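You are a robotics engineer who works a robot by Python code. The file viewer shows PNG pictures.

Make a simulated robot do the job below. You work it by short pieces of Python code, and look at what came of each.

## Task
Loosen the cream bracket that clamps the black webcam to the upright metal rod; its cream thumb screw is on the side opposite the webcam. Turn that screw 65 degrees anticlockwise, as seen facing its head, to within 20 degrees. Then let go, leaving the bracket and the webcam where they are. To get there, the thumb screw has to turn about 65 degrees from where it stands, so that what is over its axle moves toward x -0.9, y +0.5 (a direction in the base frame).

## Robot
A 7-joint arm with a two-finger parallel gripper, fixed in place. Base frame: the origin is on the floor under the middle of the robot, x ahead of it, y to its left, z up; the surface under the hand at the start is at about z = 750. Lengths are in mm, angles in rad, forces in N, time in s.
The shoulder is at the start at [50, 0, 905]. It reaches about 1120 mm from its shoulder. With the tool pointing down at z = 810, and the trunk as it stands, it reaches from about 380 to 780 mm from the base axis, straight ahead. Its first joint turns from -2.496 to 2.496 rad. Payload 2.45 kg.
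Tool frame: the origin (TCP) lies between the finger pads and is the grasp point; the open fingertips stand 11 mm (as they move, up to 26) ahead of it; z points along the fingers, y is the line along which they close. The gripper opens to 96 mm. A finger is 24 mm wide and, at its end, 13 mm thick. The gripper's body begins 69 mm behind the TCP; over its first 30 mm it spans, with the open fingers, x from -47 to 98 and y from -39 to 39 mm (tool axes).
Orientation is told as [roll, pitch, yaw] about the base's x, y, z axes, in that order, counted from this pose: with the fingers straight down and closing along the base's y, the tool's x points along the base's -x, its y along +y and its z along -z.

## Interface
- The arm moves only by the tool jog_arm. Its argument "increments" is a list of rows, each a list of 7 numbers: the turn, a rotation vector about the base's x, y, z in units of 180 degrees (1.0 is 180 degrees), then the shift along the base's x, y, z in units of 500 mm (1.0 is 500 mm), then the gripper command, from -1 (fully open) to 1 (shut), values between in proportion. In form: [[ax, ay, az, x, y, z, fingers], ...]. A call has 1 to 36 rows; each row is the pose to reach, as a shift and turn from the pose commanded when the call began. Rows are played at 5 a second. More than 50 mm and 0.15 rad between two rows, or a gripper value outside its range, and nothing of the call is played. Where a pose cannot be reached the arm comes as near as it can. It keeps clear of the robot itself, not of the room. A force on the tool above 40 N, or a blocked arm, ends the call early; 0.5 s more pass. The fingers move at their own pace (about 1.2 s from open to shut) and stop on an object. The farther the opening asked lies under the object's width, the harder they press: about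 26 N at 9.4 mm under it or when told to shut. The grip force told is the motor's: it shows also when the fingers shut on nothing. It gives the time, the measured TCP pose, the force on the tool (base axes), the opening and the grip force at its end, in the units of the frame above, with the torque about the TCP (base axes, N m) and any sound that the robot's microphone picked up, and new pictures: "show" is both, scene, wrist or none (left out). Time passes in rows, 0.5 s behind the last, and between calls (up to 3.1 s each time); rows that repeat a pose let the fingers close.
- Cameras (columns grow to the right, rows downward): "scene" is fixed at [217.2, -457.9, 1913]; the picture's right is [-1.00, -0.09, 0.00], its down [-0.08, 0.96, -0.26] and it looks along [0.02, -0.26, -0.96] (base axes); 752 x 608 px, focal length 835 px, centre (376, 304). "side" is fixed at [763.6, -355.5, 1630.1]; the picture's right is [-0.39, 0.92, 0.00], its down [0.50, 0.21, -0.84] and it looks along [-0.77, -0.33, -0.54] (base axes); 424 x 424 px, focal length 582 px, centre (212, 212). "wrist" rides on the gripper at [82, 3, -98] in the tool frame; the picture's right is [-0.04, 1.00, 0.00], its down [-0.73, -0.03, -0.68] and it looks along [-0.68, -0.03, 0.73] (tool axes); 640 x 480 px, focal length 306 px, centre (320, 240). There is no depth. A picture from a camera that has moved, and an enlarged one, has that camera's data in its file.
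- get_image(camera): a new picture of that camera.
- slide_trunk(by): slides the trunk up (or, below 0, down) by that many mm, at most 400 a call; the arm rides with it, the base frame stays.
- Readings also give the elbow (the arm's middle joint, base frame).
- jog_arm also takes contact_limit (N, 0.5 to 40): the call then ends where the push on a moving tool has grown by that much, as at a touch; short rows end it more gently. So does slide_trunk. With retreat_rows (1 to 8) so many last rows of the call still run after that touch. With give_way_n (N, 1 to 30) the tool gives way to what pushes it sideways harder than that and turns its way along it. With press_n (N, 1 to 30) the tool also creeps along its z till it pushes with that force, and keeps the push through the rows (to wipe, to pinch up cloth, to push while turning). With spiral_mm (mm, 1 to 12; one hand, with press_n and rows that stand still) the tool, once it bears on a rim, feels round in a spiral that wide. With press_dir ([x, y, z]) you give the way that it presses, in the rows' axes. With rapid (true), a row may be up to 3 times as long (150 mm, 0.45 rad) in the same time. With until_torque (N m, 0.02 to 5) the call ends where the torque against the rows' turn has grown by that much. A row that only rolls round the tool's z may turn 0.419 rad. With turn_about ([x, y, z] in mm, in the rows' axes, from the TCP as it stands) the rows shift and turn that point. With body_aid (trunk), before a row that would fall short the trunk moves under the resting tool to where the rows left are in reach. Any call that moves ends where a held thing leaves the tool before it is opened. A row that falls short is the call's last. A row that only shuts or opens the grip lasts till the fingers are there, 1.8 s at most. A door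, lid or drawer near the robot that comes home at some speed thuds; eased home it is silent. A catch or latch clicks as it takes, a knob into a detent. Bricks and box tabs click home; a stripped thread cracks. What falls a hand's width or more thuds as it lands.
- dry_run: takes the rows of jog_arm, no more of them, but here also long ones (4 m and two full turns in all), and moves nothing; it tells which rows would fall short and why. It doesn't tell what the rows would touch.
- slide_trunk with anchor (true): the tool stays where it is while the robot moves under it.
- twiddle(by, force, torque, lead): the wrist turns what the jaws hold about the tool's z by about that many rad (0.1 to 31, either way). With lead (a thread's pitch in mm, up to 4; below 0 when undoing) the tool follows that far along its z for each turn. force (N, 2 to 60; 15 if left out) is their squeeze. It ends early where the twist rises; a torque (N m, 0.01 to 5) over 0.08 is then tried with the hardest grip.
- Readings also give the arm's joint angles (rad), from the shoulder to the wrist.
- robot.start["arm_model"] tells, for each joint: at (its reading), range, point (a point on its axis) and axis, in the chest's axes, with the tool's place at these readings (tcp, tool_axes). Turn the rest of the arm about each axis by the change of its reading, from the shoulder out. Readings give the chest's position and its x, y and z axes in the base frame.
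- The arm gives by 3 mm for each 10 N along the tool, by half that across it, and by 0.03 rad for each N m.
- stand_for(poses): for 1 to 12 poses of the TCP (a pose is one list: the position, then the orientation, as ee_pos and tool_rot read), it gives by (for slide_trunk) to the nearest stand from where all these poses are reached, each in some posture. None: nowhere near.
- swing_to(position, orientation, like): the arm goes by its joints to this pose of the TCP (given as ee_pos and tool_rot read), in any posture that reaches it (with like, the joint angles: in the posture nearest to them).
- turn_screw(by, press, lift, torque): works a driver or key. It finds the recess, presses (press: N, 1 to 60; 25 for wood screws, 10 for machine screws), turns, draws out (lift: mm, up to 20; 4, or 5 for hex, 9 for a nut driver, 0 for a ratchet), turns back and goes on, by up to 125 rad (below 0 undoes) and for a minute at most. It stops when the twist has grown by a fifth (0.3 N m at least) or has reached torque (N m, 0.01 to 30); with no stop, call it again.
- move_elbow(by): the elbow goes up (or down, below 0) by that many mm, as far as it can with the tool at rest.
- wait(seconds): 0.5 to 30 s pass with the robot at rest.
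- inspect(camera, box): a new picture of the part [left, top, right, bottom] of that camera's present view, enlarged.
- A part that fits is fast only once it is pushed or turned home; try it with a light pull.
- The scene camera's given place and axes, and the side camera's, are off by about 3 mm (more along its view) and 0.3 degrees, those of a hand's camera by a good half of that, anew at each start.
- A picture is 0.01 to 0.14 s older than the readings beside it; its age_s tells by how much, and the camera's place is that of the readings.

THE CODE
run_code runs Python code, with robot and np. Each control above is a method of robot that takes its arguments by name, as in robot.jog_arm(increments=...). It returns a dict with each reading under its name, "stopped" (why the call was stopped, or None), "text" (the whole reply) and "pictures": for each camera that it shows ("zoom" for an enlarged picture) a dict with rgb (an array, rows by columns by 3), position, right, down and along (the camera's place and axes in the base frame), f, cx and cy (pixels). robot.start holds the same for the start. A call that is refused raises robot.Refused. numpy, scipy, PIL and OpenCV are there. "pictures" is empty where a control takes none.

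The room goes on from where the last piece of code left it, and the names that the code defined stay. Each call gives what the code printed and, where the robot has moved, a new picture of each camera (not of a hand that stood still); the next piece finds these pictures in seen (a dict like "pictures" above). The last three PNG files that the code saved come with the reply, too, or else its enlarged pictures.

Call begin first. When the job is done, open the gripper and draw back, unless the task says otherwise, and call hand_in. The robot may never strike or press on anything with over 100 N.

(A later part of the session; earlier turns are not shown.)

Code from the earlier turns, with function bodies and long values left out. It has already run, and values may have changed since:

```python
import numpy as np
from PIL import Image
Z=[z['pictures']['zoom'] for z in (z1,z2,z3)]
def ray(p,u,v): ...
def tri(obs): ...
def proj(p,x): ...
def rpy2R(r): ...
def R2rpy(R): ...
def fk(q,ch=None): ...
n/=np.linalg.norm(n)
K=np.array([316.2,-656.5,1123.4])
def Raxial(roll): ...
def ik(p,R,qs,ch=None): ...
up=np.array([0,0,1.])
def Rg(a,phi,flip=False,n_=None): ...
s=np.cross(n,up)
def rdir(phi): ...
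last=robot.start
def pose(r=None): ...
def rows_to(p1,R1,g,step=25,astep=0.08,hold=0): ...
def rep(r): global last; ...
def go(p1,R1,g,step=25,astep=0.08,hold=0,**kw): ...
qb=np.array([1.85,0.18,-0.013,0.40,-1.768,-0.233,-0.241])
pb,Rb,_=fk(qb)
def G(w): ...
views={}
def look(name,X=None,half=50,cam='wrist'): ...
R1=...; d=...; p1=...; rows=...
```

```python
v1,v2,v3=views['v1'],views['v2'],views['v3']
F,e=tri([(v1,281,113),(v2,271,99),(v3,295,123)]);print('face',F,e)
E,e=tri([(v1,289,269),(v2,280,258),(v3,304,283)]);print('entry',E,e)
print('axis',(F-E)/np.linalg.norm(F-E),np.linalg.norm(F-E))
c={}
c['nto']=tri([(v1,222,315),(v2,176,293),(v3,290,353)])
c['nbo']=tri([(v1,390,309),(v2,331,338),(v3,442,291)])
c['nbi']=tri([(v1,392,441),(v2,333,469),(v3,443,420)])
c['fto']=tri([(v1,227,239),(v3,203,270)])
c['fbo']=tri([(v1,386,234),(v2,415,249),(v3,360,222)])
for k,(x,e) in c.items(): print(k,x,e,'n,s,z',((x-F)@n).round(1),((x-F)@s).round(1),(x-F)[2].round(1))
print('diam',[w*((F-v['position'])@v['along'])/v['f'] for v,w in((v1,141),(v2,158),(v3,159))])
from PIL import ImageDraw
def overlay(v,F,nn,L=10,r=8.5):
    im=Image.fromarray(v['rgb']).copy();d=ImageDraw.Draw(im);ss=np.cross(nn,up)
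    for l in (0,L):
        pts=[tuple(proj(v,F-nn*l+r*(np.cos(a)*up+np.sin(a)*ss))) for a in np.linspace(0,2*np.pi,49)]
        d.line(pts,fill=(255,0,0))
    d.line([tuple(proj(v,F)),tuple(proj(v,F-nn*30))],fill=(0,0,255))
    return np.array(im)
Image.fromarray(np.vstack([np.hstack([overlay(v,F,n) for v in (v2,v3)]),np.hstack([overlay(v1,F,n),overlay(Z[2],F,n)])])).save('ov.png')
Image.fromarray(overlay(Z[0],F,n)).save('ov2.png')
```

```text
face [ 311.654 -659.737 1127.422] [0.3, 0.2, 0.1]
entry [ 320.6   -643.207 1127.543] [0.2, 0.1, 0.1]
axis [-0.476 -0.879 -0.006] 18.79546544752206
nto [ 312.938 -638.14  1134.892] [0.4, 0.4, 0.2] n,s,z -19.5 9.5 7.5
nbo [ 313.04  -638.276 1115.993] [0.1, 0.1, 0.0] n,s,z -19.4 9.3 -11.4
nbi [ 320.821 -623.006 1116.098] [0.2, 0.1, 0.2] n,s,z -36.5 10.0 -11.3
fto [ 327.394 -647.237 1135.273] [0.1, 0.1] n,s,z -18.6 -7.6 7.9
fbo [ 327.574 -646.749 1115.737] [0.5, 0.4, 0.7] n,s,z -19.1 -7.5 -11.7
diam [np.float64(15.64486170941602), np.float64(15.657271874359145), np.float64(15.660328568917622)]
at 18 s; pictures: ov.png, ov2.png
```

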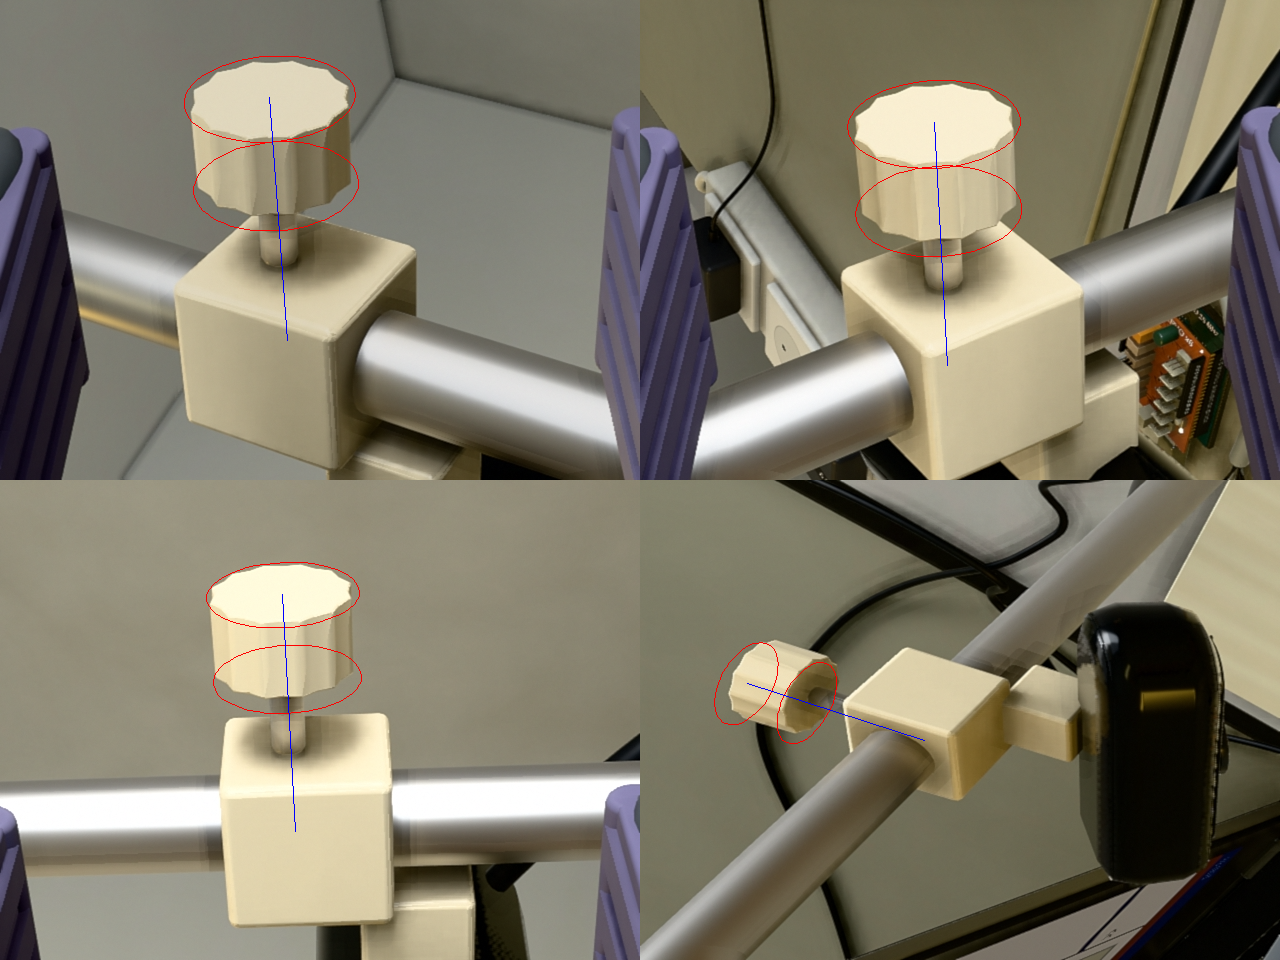

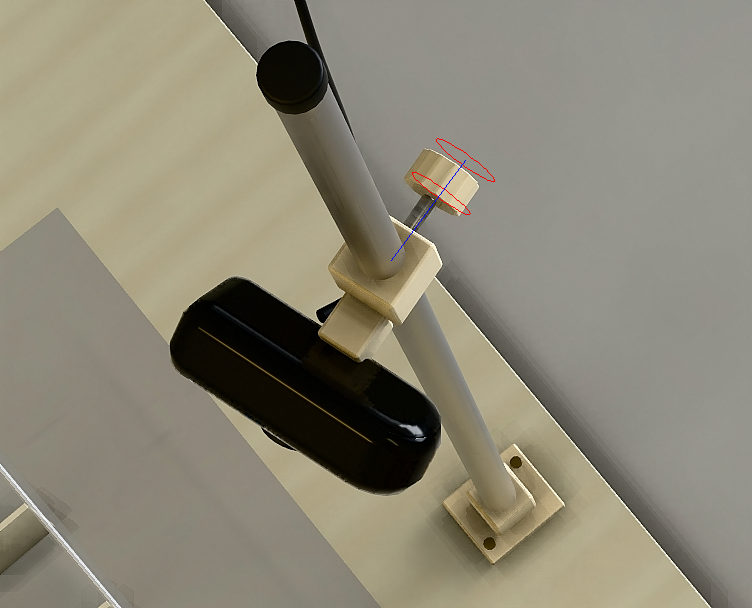

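```python
n=np.array([-0.478,-0.878,0]);n/=np.linalg.norm(n);s=np.cross(n,up)
C=F-n*1.0
PH0=58
go(C+rdir(PH0)*42,Rg(90,PH0),G(34),hold=3)
go(C+rdir(PH0)*7,Rg(90,PH0),G(34),step=5,hold=3,contact_limit=4)
p,R=pose();print('knob face in tool',R.T@(F-p))
look('v4',F-n*8,half=55)
zs=look('s4',F-n*8,half=55,cam='scene')
```

```text
t: 19.2
ee_pos: [279.6, -641.1, 1150.3]
tool_rot: [-1.012, 0.003, 1.066]
wrist_force: [-0.8, -0.1, 0.5]
mean force: [0.06, -0.18, -0.14]
moment: [-0.02, 0.01, -0.02]
gripper_width: 33.8
finger_force: 0.0
joint angles: [1.663, 0.168, -0.11, 0.351, -1.822, -0.339, -0.082]
elbow: [78.2, -324.4, 1373.2]
joints allow a turn about the tool's z of: [2.967, -2.967]
trunk travel left (down, up): [-565.0, 75.0]
chest position: [0.0, -0.2, 991.0]
chest axes: [[1.0, 0.0, 0.0], [0.0, 1.0, 0.0001], [0.0, -0.0001, 1.0]]
t: 21.6
ee_pos: [308.1, -656.3, 1132.4]
tool_rot: [-1.015, -0.002, 1.074]
wrist_force: [-0.7, -0.5, -0.1]
mean force: [0.2, -0.07, -0.06]
moment: [0.01, 0.02, -0.02]
gripper_width: 33.8
finger_force: 0.0
joint angles: [1.627, 0.19, -0.119, 0.339, -1.796, -0.325, -0.075]
elbow: [93.6, -342.1, 1358.5]
joints allow a turn about the tool's z of: [2.967, -2.967]
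trunk travel left (down, up): [-565.0, 75.0]
chest position: [0.1, -0.2, 991.0]
chest axes: [[1.0, 0.0, 0.0], [0.0, 1.0, 0.0001], [0.0, -0.0001, 1.0]]
knob face in tool [1.338 1.714 6.67 ]
v4 [249, 168, 396, 278] [321.296 242.176] [ 194.5 -686.1 1180.6] 1332.7
s4 [224, 261, 360, 371] [377.941 304.895] [ 217.2 -457.9 1913. ] 4616.6
at 22 s; pictures: scene, wrist, side, v4.png, s4.png
```

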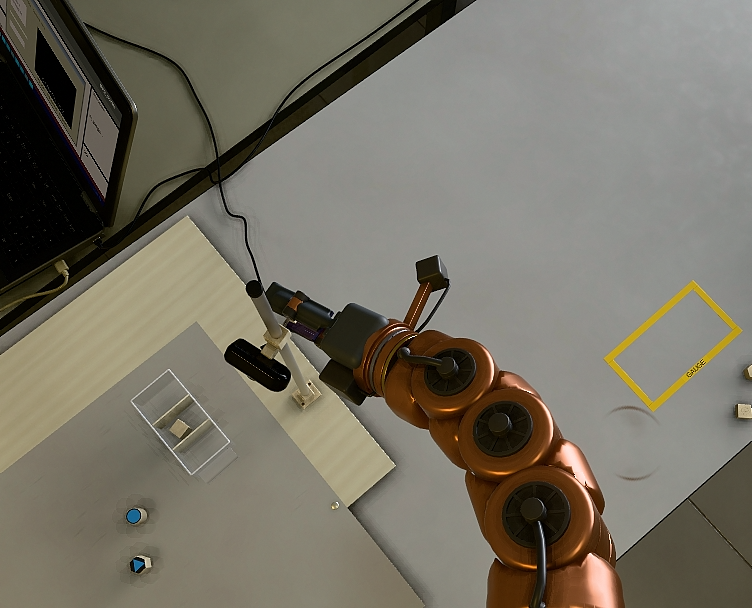

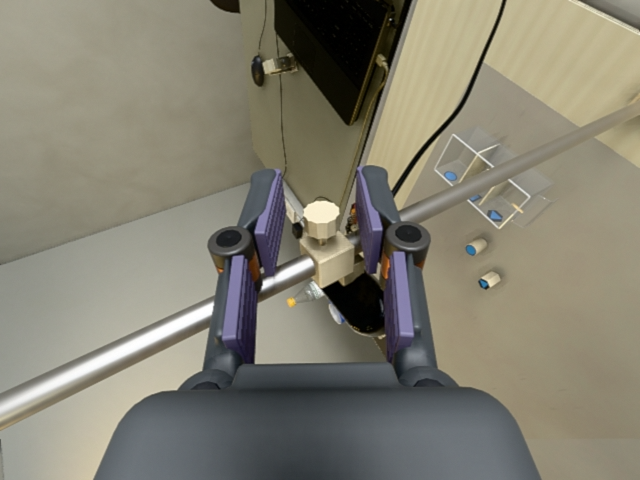

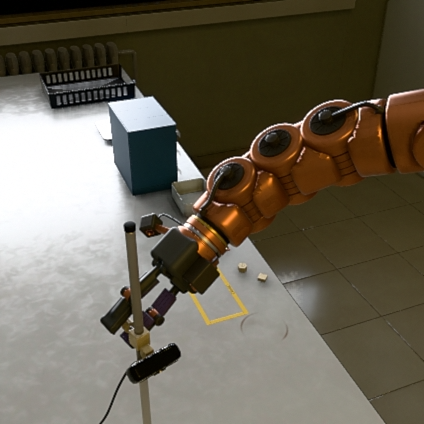

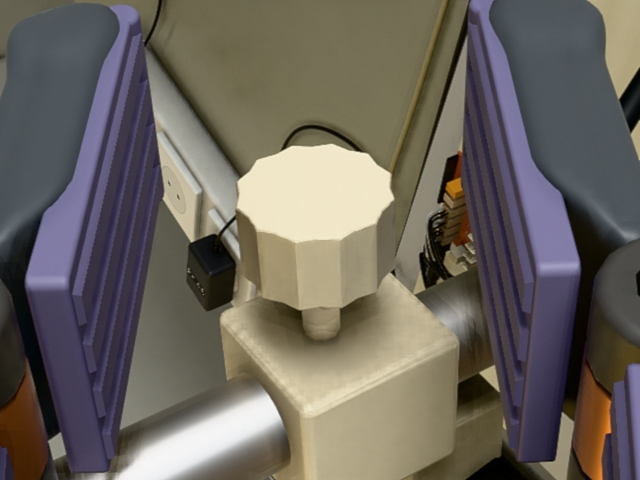

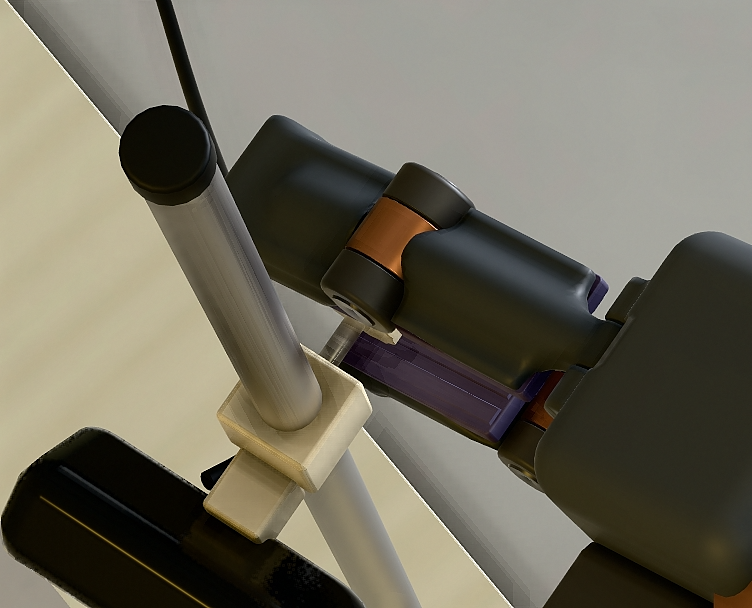

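```python
v4=views['v4'];p,R=pose()
def onplane(v,u,w,x):
    o,d=ray(v,u,w);o=R.T@(o-p);d=R.T@d
    return o+d*(x-o[0])/d[0]
for nm,a,b,x in (('tip top',(140,22),(469,14),11),('base top',(70,284),(538,276),11),('tip bot',(163,195),(463,185),-11),('base bot',(108,470),(520,460),-11)):
    A,B=onplane(v4,*a,x),onplane(v4,*b,x);print(nm,A,B,(A+B)/2)
print('face',onplane(v4,315,192,1.3))
print(tri([(v1,281,113),(v2,271,99),(v3,295,123),(v4,315,192)]))
```

```text
tip top [ 11.    -16.004  21.216] [11.    17.253 20.515] [11.     0.624 20.866]
base top [ 11.    -17.788 -18.9  ] [ 11.     19.158 -19.6  ] [ 11.      0.685 -19.25 ]
tip bot [-11.    -16.184  21.091] [-11.     17.538  21.192] [-11.      0.677  21.141]
base bot [-11.    -17.855 -19.384] [-11.     19.235 -19.452] [-11.      0.69  -19.418]
face [1.3   1.378 4.714]
(array([ 311.763, -659.467, 1127.614]), [0.4, 0.3, 0.4, 0.9])
at 22 s; pictures: none, as the robot has not moved
```

```python
def row(dv,dp,g): return [float(x) for x in list(np.array(dv)/np.pi)+list(np.array(dp)/500)+[g]]
dp=R[:,1]*0.8
rep(robot.jog_arm(increments=[row([0,0,0],dp,G(21))]*4))
p,R=pose();print('knob face in tool',R.T@(F-p))
rep(robot.jog_arm(increments=[row([0,0,0],[0,0,0],G(13))]*4))
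p,R=pose();print('f tool',R.T@np.array(last['mean force']),'m tool',R.T@np.array(last['moment']))
look('v5',F-n*8,half=55)
```

```text
t: 22.8
ee_pos: [307.0, -655.3, 1130.6]
tool_rot: [-1.015, -0.002, 1.074]
wrist_force: [0.5, -1.1, 0.2]
mean force: [-0.02, -0.12, 0.17]
moment: [-0.01, 0.01, 0.01]
gripper_width: 21.0
finger_force: 0.0
joint angles: [1.628, 0.19, -0.119, 0.339, -1.796, -0.325, -0.079]
elbow: [93.2, -342.9, 1355.5]
joints allow a turn about the tool's z of: [2.967, -2.967]
trunk travel left (down, up): [-565.0, 75.0]
chest position: [0.1, -0.2, 991.0]
chest axes: [[1.0, 0.0, 0.0], [0.0, 1.0, 0.0001], [0.0, -0.0001, 1.0]]
knob face in tool [ 1.689 -0.578  6.947]
t: 24.0
ee_pos: [307.2, -654.3, 1131.1]
tool_rot: [-1.015, -0.002, 1.074]
wrist_force: [-0.2, -0.5, 1.5]
mean force: [0.26, 0.17, 0.89]
moment: [0.0, 0.02, -0.01]
gripper_width: 15.3
finger_force: 5.0
joint angles: [1.628, 0.19, -0.119, 0.339, -1.796, -0.325, -0.079]
elbow: [91.4, -342.3, 1358.2]
joints allow a turn about the tool's z of: [2.967, -2.967]
trunk travel left (down, up): [-565.0, 75.0]
chest position: [0.1, -0.2, 991.0]
chest axes: [[1.0, 0.0, 0.0], [0.0, 1.0, 0.0001], [0.0, -0.0001, 1.0]]
f tool [-0.275 -0.833 -0.344] m tool [-0.018  0.014 -0.003]
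v5 [249, 170, 396, 280] [321.102 240.506] [ 193.4 -687.1 1180.9] 1332.7
at 24 s; pictures: scene, wrist, side, v5.png
```

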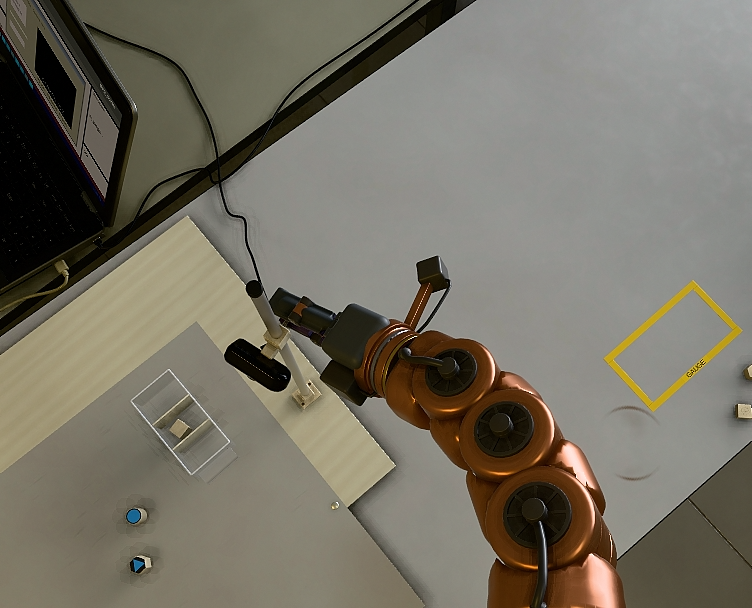

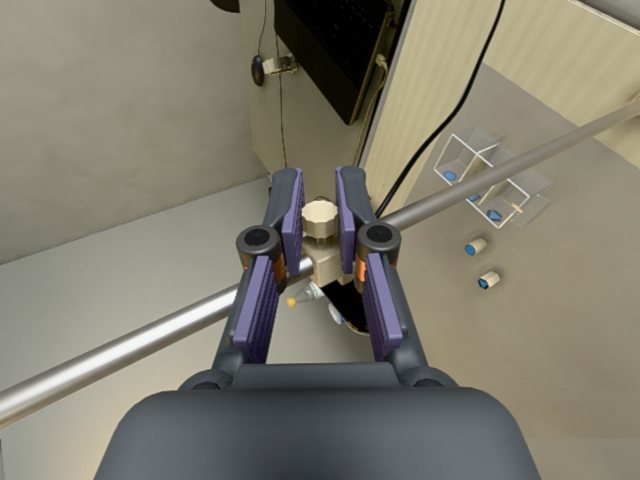

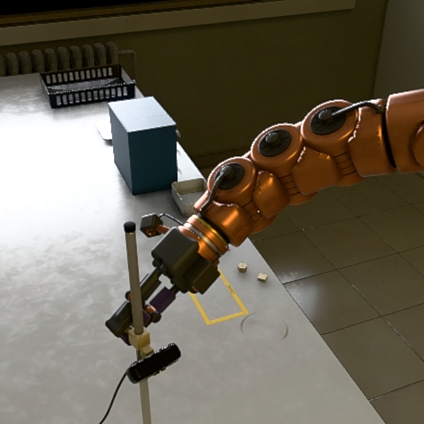

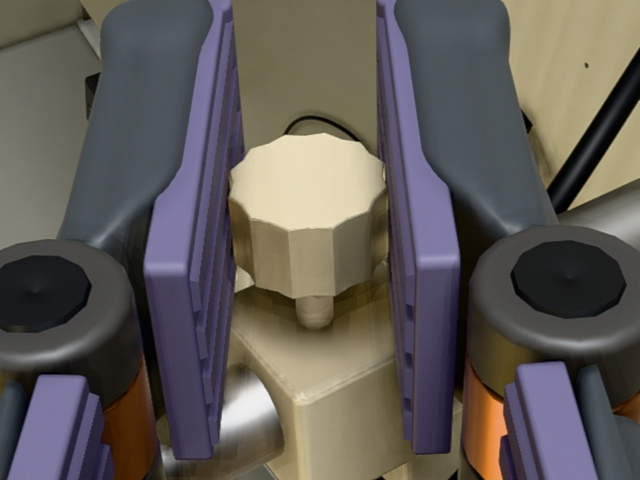

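```python
A=F+np.array([0,0,0.5])
def status():
    p,R=pose();z=-R[:,2]
    ph=np.degrees(np.arctan2(z@s,z@up))
    f=np.array(last.get('mean force',last['wrist_force']))
    print('phi',round(ph,2),'axis pt in tool',R.T@(A-p),'f tool',R.T@f,'torque about axis',round(float((np.array(last['moment'])+np.cross((p-A)/1000,f))@n),3))
    return ph
rep(robot.jog_arm(increments=[row([0,0,0],[0,0,0],1)]*4));ph_start=status()
look('v6',F-n*8,half=55)
def turn(deg,stepdeg=2,shift=(0,0,0),lim=12):
    p,R=pose();N=int(np.ceil(abs(deg)/stepdeg))
    rows=[row(n*np.radians(deg)*k/N,np.array(shift)*k/N,1) for k in range(1,N+1)]
    rows+=[rows[-1]]*3
    rep(robot.jog_arm(increments=rows,turn_about=[float(x) for x in A-p],contact_limit=lim))
    return status()
turn(10)
look('v7',F-n*8,half=55)
```

```text
t: 25.2
ee_pos: [307.2, -654.3, 1131.1]
tool_rot: [-1.015, -0.002, 1.074]
wrist_force: [0.6, 0.1, 1.5]
mean force: [0.29, 0.42, 0.8]
moment: [0.0, -0.01, 0.06]
gripper_width: 15.3
finger_force: 22.4
joint angles: [1.628, 0.19, -0.119, 0.339, -1.796, -0.325, -0.079]
elbow: [91.4, -342.3, 1358.2]
joints allow a turn about the tool's z of: [2.967, -2.967]
trunk travel left (down, up): [-565.0, 75.0]
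chest position: [0.1, -0.2, 991.0]
chest axes: [[1.0, 0.0, 0.0], [0.0, 1.0, 0.0001], [0.0, -0.0001, 1.0]]
phi 58.16 axis pt in tool [ 2.663 -0.738  7.201] f tool [-0.509 -0.708 -0.375] torque about axis 0.003
v6 [249, 170, 395, 280] [322.77  241.253] [ 193.4 -687.2 1180.8] 1335.8
t: 27.0
ee_pos: [307.5, -655.9, 1130.0]
tool_rot: [-1.192, -0.001, 1.078]
wrist_force: [-2.0, 0.8, -1.0]
mean force: [-1.19, 1.21, -0.07]
moment: [-0.05, -0.01, -0.09]
gripper_width: 14.9
finger_force: 22.6
joint angles: [1.532, 0.194, -0.002, 0.38, -1.67, -0.312, -0.391]
elbow: [65.0, -351.7, 1344.1]
joints allow a turn about the tool's z of: [3.316, -2.618]
trunk travel left (down, up): [-565.0, 75.0]
chest position: [0.0, -0.2, 991.0]
chest axes: [[1.0, -0.0001, 0.0001], [0.0001, 1.0, 0.0001], [-0.0001, -0.0001, 1.0]]
phi 68.3 axis pt in tool [ 1.417 -0.095  5.854] f tool [-0.503  0.665 -1.48 ] torque about axis 0.036
v7 [248, 167, 395, 277] [322.791 243.463] [ 188.1 -682.8 1163.8] 1332.7
at 27 s; pictures: scene, wrist, side, v6.png, v7.png
```

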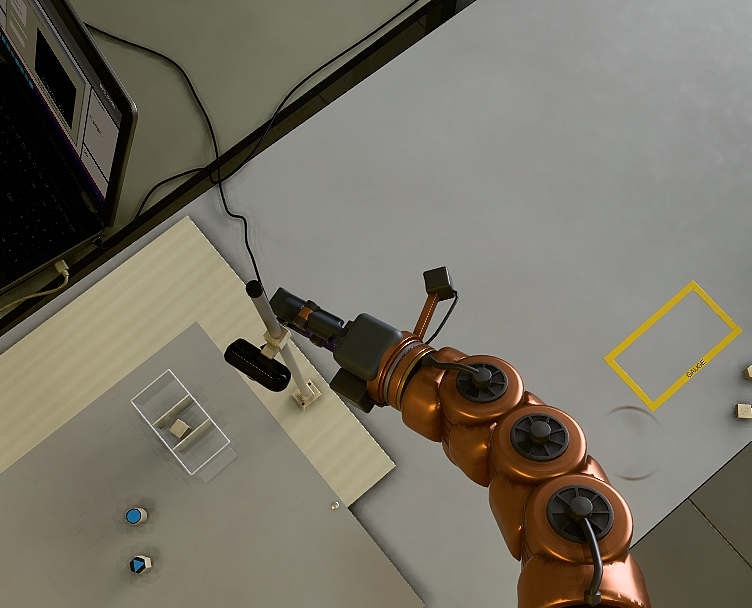

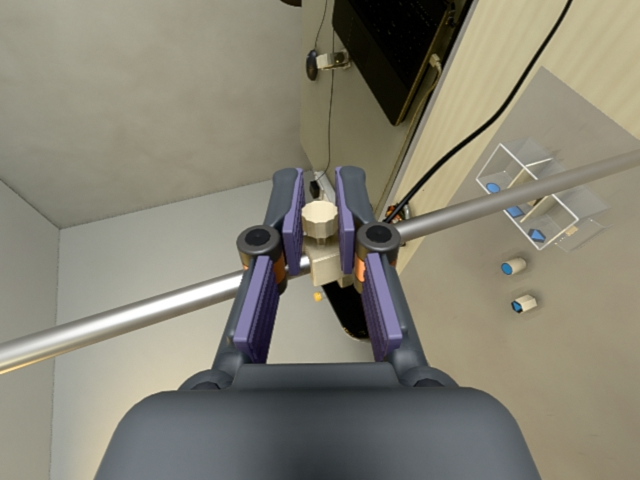

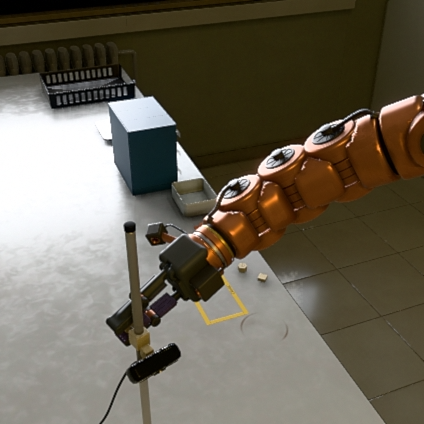

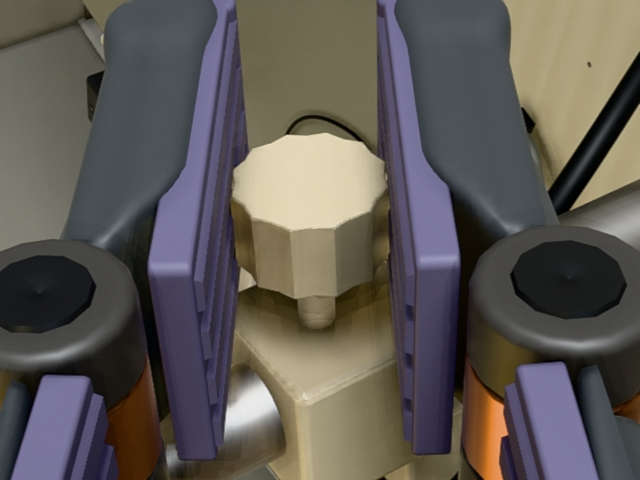

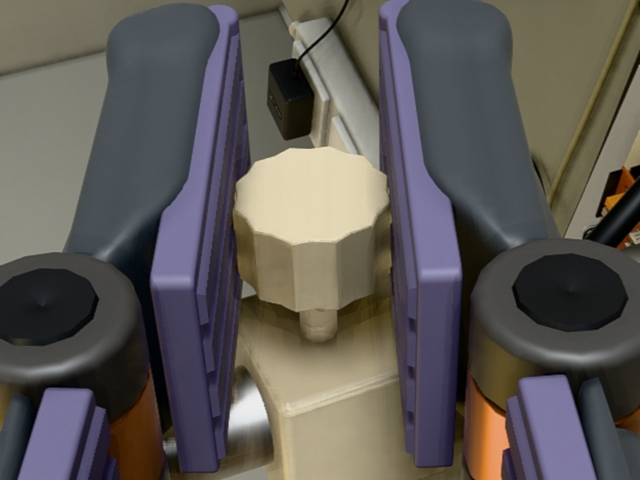

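```python
fixbox=[248,168,395,278]
def shot(name):
    z=robot.inspect(camera='wrist',box=fixbox)['pictures']['zoom'];views[name]=z;Image.fromarray(z['rgb']).save(name+'.png')
shot('w0')
turn(14);shot('w1')
if last['stopped'] is None and np.linalg.norm(last['mean force'])<6:
    turn(14);shot('w2')
```

```text
t: 29.2
ee_pos: [308.0, -654.8, 1128.9]
tool_rot: [-1.437, -0.001, 1.075]
wrist_force: [0.3, -0.1, 0.9]
mean force: [-0.66, 0.45, 0.18]
moment: [-0.01, -0.04, 0.01]
gripper_width: 14.9
finger_force: 22.3
joint angles: [1.435, 0.209, 0.152, 0.415, -1.527, -0.328, -0.78]
elbow: [29.9, -359.7, 1306.9]
joints allow a turn about the tool's z of: [3.665, -2.269]
trunk travel left (down, up): [-565.0, 75.0]
chest position: [0.0, -0.2, 991.0]
chest axes: [[1.0, 0.0001, 0.0001], [-0.0001, 1.0, 0.0001], [-0.0001, -0.0001, 1.0]]
phi 82.33 axis pt in tool [2.605 0.224 5.643] f tool [-0.082 -0.072 -0.812] torque about axis 0.04
t: 31.4
ee_pos: [306.4, -653.9, 1126.8]
tool_rot: [-1.681, 0.001, 1.079]
wrist_force: [-0.5, 0.9, 0.6]
mean force: [0.2, -0.22, 1.57]
moment: [-0.03, -0.04, -0.02]
gripper_width: 14.9
finger_force: 22.6
joint angles: [1.361, 0.241, 0.272, 0.426, -1.471, -0.386, -1.033]
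elbow: [6.4, -380.3, 1255.5]
joints allow a turn about the tool's z of: [4.014, -2.094]
trunk travel left (down, up): [-565.0, 75.0]
chest position: [-1.0, -0.4, 989.4]
chest axes: [[1.0, 0.0001, 0.0001], [-0.0001, 1.0, 0.0001], [-0.0001, -0.0001, 1.0]]
phi 96.31 axis pt in tool [ 2.665 -0.3    7.466] f tool [ 0.101 -1.53   0.451] torque about axis 0.038
at 31 s; pictures: scene, wrist, side, w0.png, w1.png, w2.png
```

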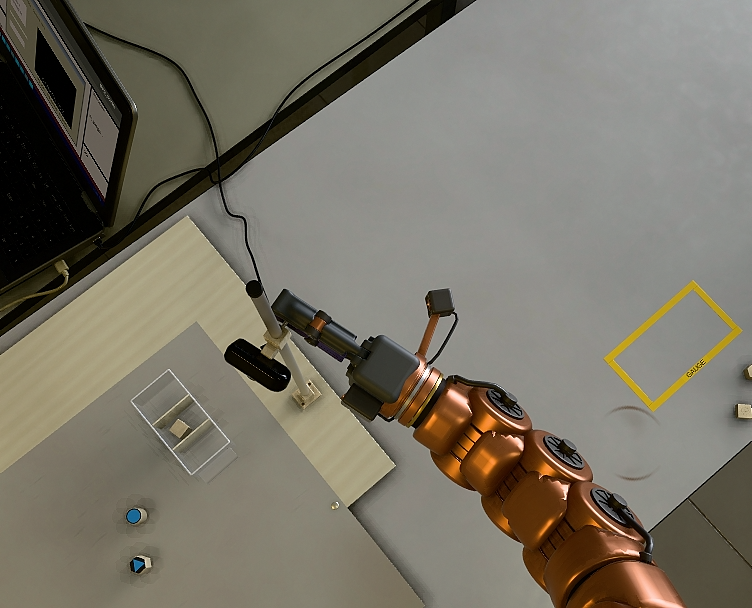

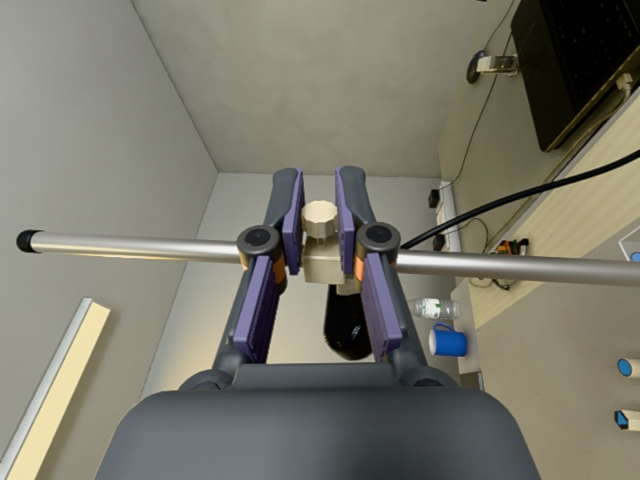

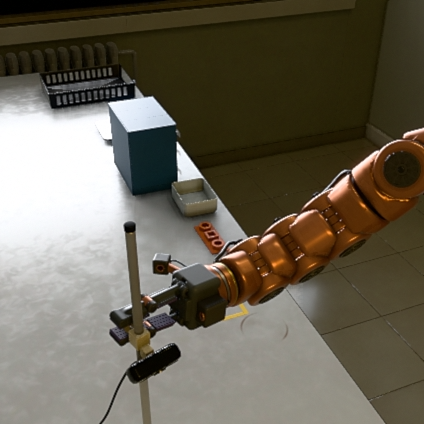

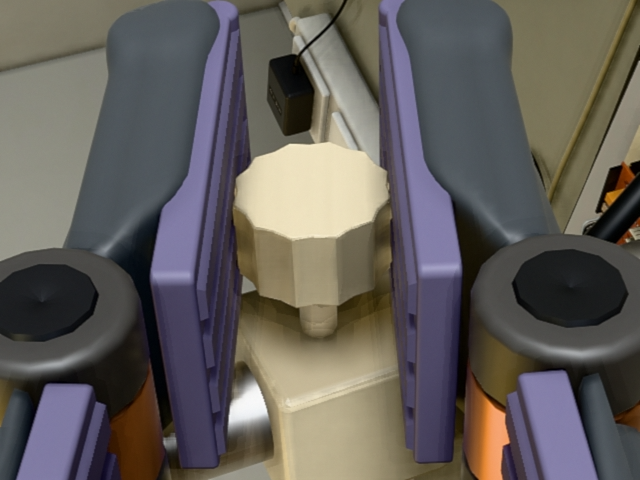

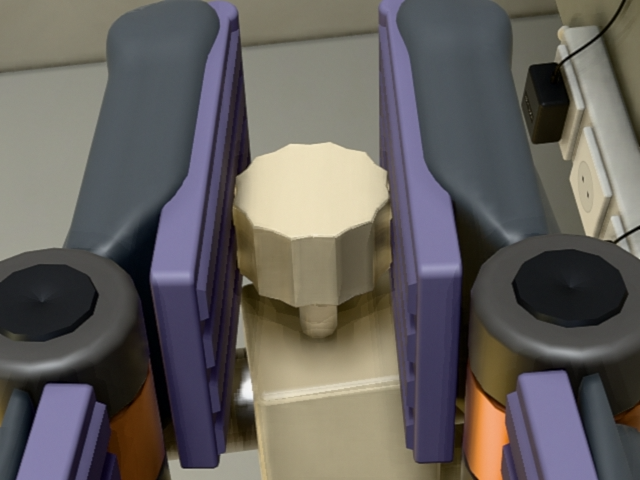

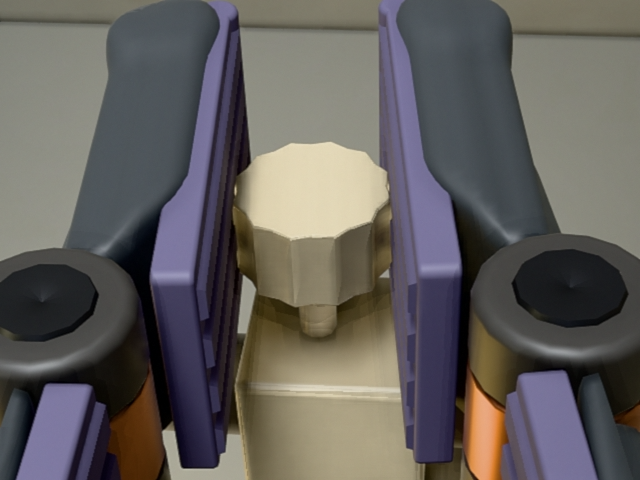

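```python
ph=turn(14);shot('w3')
if last['stopped'] is None and np.linalg.norm(last['mean force'])<6:
    ph=turn(ph_start+65.5-ph);shot('w4')
print('hand turned',ph-ph_start)
```

```text
t: 33.6
ee_pos: [307.2, -654.5, 1125.1]
tool_rot: [-1.926, 0.005, 1.081]
wrist_force: [-0.9, 4.4, 1.6]
mean force: [-0.99, 3.62, 2.14]
moment: [0.03, -0.04, -0.01]
gripper_width: 14.9
finger_force: 22.6
joint angles: [1.299, 0.284, 0.333, 0.419, -1.41, -0.473, -1.176]
elbow: [9.2, -399.9, 1198.1]
joints allow a turn about the tool's z of: [4.189, -1.92]
trunk travel left (down, up): [-565.0, 75.0]
chest position: [-1.0, -0.2, 989.4]
chest axes: [[1.0, 0.0001, 0.0001], [-0.0001, 1.0, -0.0002], [-0.0001, 0.0002, 1.0]]
phi 110.35 axis pt in tool [ 2.54  -0.411  6.972] f tool [-2.718 -2.915 -1.667] torque about axis -0.0
t: 35.8
ee_pos: [307.6, -655.3, 1124.2]
tool_rot: [-2.155, 0.004, 1.076]
wrist_force: [0.1, 0.5, 0.9]
mean force: [-0.52, 0.04, 0.57]
moment: [0.07, -0.04, 0.02]
gripper_width: 15.4
finger_force: 22.7
joint angles: [1.213, 0.332, 0.368, 0.4, -1.328, -0.565, -1.229]
elbow: [30.4, -418.9, 1148.0]
joints allow a turn about the tool's z of: [4.189, -1.92]
trunk travel left (down, up): [-565.0, 75.0]
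chest position: [-1.0, -0.4, 989.4]
chest axes: [[1.0, 0.0, 0.0001], [0.0, 1.0, 0.0001], [-0.0001, -0.0001, 1.0]]
phi 123.47 axis pt in tool [1.995 0.031 6.782] f tool [ 0.214 -0.738 -0.084] torque about axis -0.003
hand turned 65.3174688367541
at 36 s; pictures: scene, wrist, side, w3.png, w4.png
```

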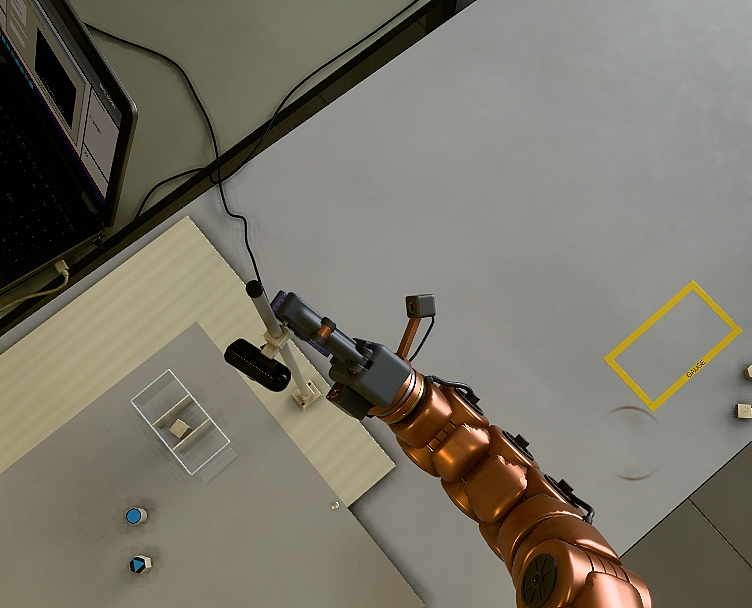

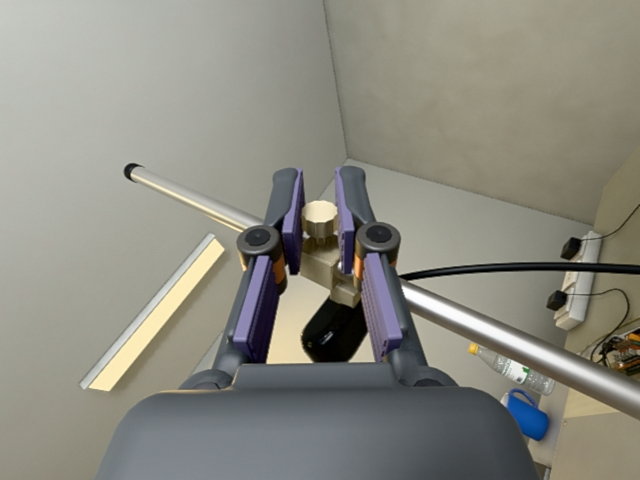

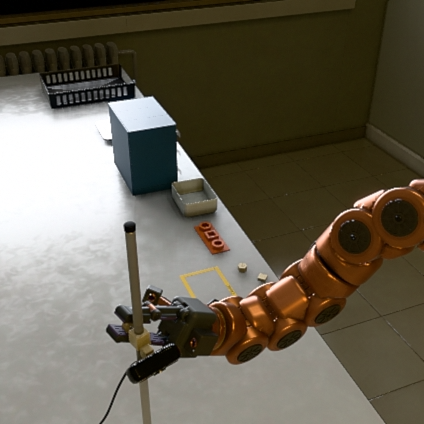

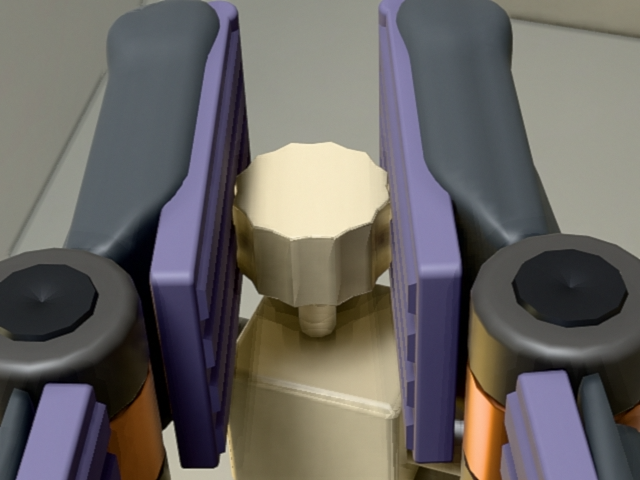

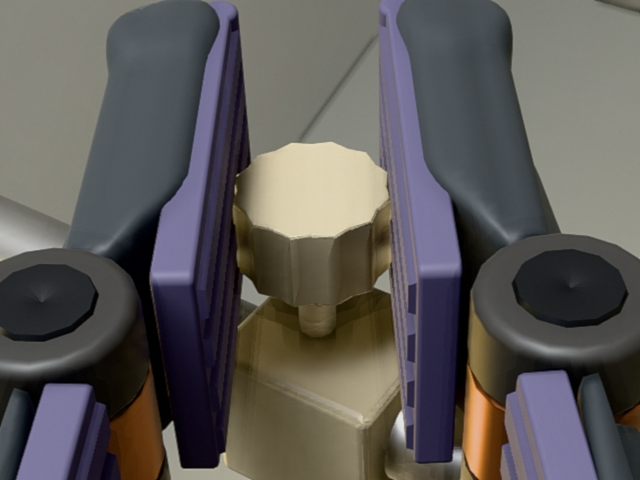

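```python
rep(robot.jog_arm(increments=[row([0,0,0],[0,0,0],G(w)) for w in (8,12,16,19,22,22,22)]))
shot('w5')
rep(robot.wait(seconds=2))
shot('w6')
```

```text
t: 37.8
ee_pos: [307.9, -655.2, 1124.5]
tool_rot: [-2.155, 0.002, 1.076]
wrist_force: [2.0, -0.1, 0.1]
mean force: [-0.27, 0.28, 0.18]
moment: [0.01, -0.06, 0.01]
gripper_width: 22.2
finger_force: 0.1
joint angles: [1.213, 0.332, 0.368, 0.4, -1.328, -0.565, -1.229]
elbow: [30.4, -418.9, 1148.0]
joints allow a turn about the tool's z of: [4.189, -1.92]
trunk travel left (down, up): [-565.0, 75.0]
chest position: [-0.9, -0.5, 989.4]
chest axes: [[1.0, 0.0, 0.0], [0.0, 1.0, 0.0002], [0.0, -0.0002, 1.0]]
t: 39.8
ee_pos: [307.9, -655.2, 1124.5]
tool_rot: [-2.155, 0.002, 1.076]
wrist_force: [0.0, 0.9, -1.1]
mean force: [-0.12, -0.18, -0.08]
moment: [0.0, 0.01, 0.01]
gripper_width: 22.2
finger_force: 0.1
joint angles: [1.213, 0.332, 0.368, 0.4, -1.328, -0.565, -1.229]
elbow: [30.4, -418.9, 1148.0]
trunk travel left (down, up): [-565.0, 75.0]
chest position: [-0.9, -0.5, 989.4]
chest axes: [[1.0, 0.0, 0.0], [0.0, 1.0, 0.0002], [0.0, -0.0002, 1.0]]
at 40 s; pictures: scene, wrist, side, w5.png, w6.png
```

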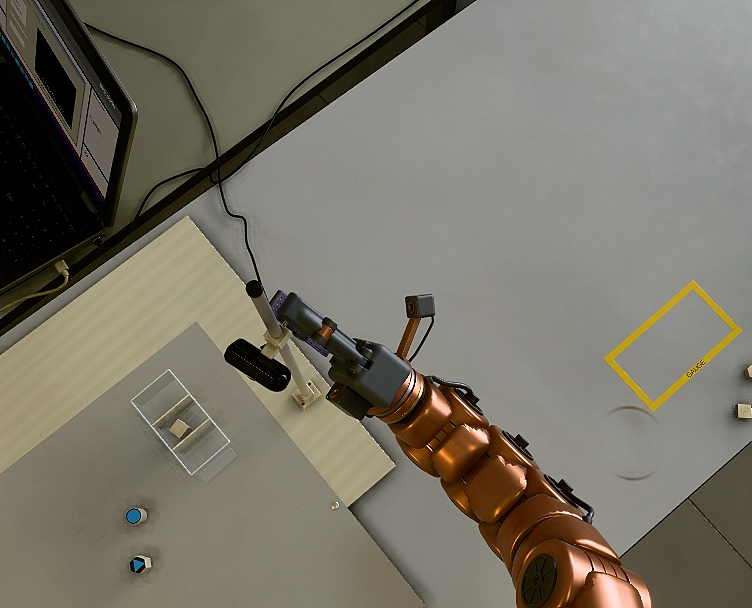

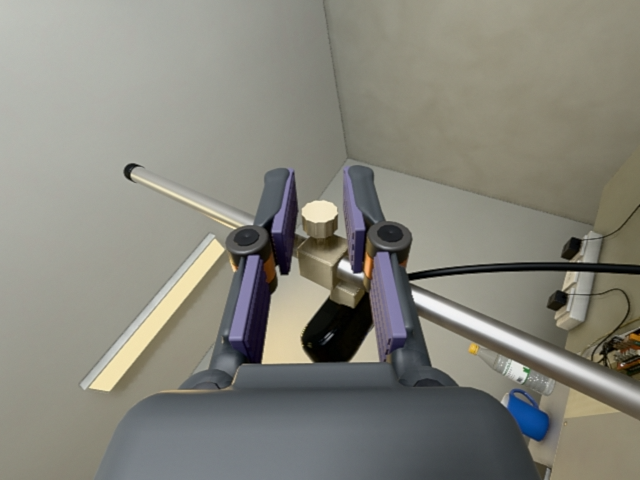

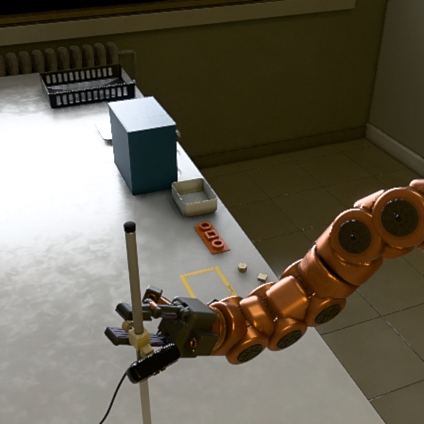

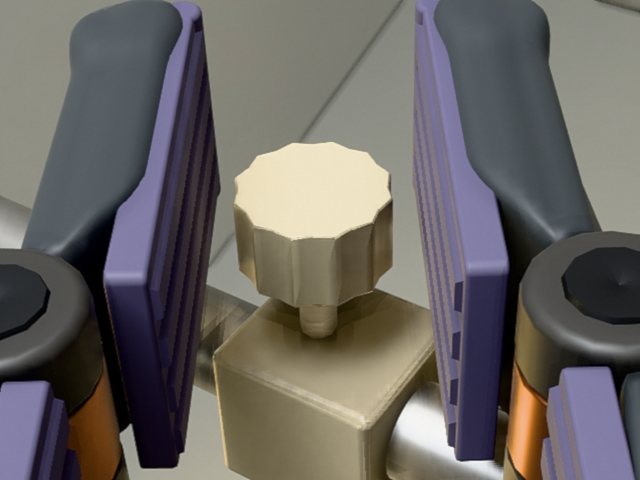

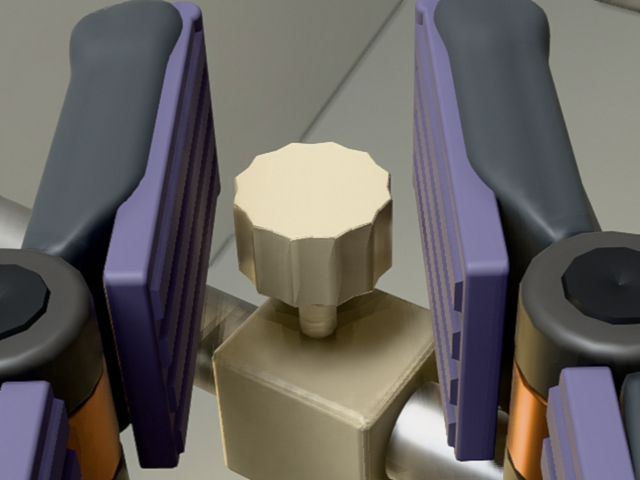

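```python
p,R=pose()
rep(robot.jog_arm(increments=[row([0,0,0],[0,0,0],G(34))]*3))
go(p-R[:,2]*60+n*6,R,G(34),step=6,hold=2,contact_limit=5)
assert last['stopped'] is None
p1=K+n*10+rdir(90)*100;R1=Rg(90,90)
rows=rows_to(p1,R1,G(44),hold=3);d=robot.dry_run(increments=rows);print(d['text'])
assert 'every row' in d['text']
rep(robot.jog_arm(increments=rows))
look('f1',K-n*12,half=40)
go(K+n*10+rdir(90)*170,R1,-1,hold=4)
rep(robot.wait(seconds=3))
a=robot.inspect(camera='scene',box=[210,270,340,420])['pictures']['zoom']['rgb']
b=robot.inspect(camera='side',box=[100,300,200,400])['pictures']['zoom']['rgb']
Image.fromarray(np.hstack([Z[0]['rgb'],a])).save('cmp_scene.png')
Image.fromarray(np.hstack([Z[1]['rgb'],b])).save('cmp_side.png')
Image.fromarray(np.hstack([v1['rgb'],views['f1']['rgb']])).save('cmp_wrist.png')
```

```text
t: 40.8
ee_pos: [307.9, -655.4, 1124.3]
tool_rot: [-2.155, 0.002, 1.076]
wrist_force: [-0.2, -0.2, -0.2]
mean force: [0.28, 0.06, 0.25]
moment: [0.02, 0.01, -0.01]
gripper_width: 34.2
finger_force: 0.0
joint angles: [1.211, 0.332, 0.368, 0.4, -1.328, -0.565, -1.229]
elbow: [30.4, -418.9, 1148.0]
joints allow a turn about the tool's z of: [4.189, -1.92]
trunk travel left (down, up): [-565.0, 75.0]
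chest position: [-0.9, -0.5, 989.4]
chest axes: [[1.0, 0.0, 0.0], [0.0, 1.0, 0.0002], [0.0, -0.0002, 1.0]]
t: 43.8
ee_pos: [261.9, -636.6, 1090.2]
tool_rot: [-2.155, 0.002, 1.076]
wrist_force: [-0.7, 0.4, 0.2]
mean force: [0.1, 0.22, -0.02]
moment: [-0.03, 0.0, 0.01]
gripper_width: 34.2
finger_force: 0.0
joint angles: [1.323, 0.344, 0.374, 0.419, -1.443, -0.59, -1.283]
elbow: [-8.9, -412.1, 1128.0]
joints allow a turn about the tool's z of: [4.189, -1.745]
trunk travel left (down, up): [-565.0, 75.0]
chest position: [-0.9, -0.5, 989.4]
chest axes: [[1.0, 0.0, 0.0], [0.0, 1.0, 0.0002], [0.0, -0.0002, 1.0]]
every row is in reach
t: 46.3
ee_pos: [223.4, -617.8, 1125.3]
tool_rot: [-1.571, 0.004, 1.071]
wrist_force: [0.0, -0.2, -0.4]
mean force: [0.0, -0.17, -0.27]
moment: [-0.02, 0.01, 0.0]
gripper_width: 44.0
finger_force: 0.1
joint angles: [1.592, 0.201, 0.237, 0.464, -1.637, -0.382, -0.969]
elbow: [-59.2, -335.9, 1284.2]
joints allow a turn about the tool's z of: [3.84, -2.094]
trunk travel left (down, up): [-565.0, 75.0]
chest position: [-1.0, -0.4, 989.4]
chest axes: [[1.0, 0.0, 0.0001], [0.0, 1.0, 0.0001], [-0.0001, -0.0001, 1.0]]
f1 [268, 117, 374, 197] [323.054 240.49 ] [  97.5 -642.  1120.8] 1836.7
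t: 47.8
ee_pos: [160.2, -585.0, 1123.5]
tool_rot: [-1.566, -0.006, 1.07]
wrist_force: [0.4, 0.8, -0.6]
mean force: [-0.11, 0.26, 0.03]
moment: [0.02, -0.04, 0.0]
gripper_width: 95.8
finger_force: 0.2
joint angles: [1.761, 0.187, 0.237, 0.487, -1.763, -0.405, -0.958]
elbow: [-109.4, -307.2, 1288.4]
joints allow a turn about the tool's z of: [3.84, -2.269]
trunk travel left (down, up): [-565.0, 75.0]
chest position: [-0.5, 0.3, 991.1]
chest axes: [[1.0, 0.0, 0.0001], [0.0, 1.0, 0.0001], [-0.0001, -0.0001, 1.0]]
t: 50.8
ee_pos: [160.2, -585.0, 1123.7]
tool_rot: [-1.569, -0.005, 1.073]
wrist_force: [0.1, -0.6, -0.8]
mean force: [0.09, 0.03, -0.04]
moment: [0.04, -0.02, -0.02]
gripper_width: 95.8
finger_force: 0.0
joint angles: [1.761, 0.187, 0.237, 0.487, -1.763, -0.405, -0.958]
elbow: [-109.4, -307.2, 1288.4]
trunk travel left (down, up): [-565.0, 75.0]
chest position: [-0.5, 0.3, 991.1]
chest axes: [[1.0, 0.0, 0.0001], [0.0, 1.0, 0.0001], [-0.0001, -0.0001, 1.0]]
at 51 s; pictures: scene, wrist, side, cmp_scene.png, cmp_side.png, cmp_wrist.png
```

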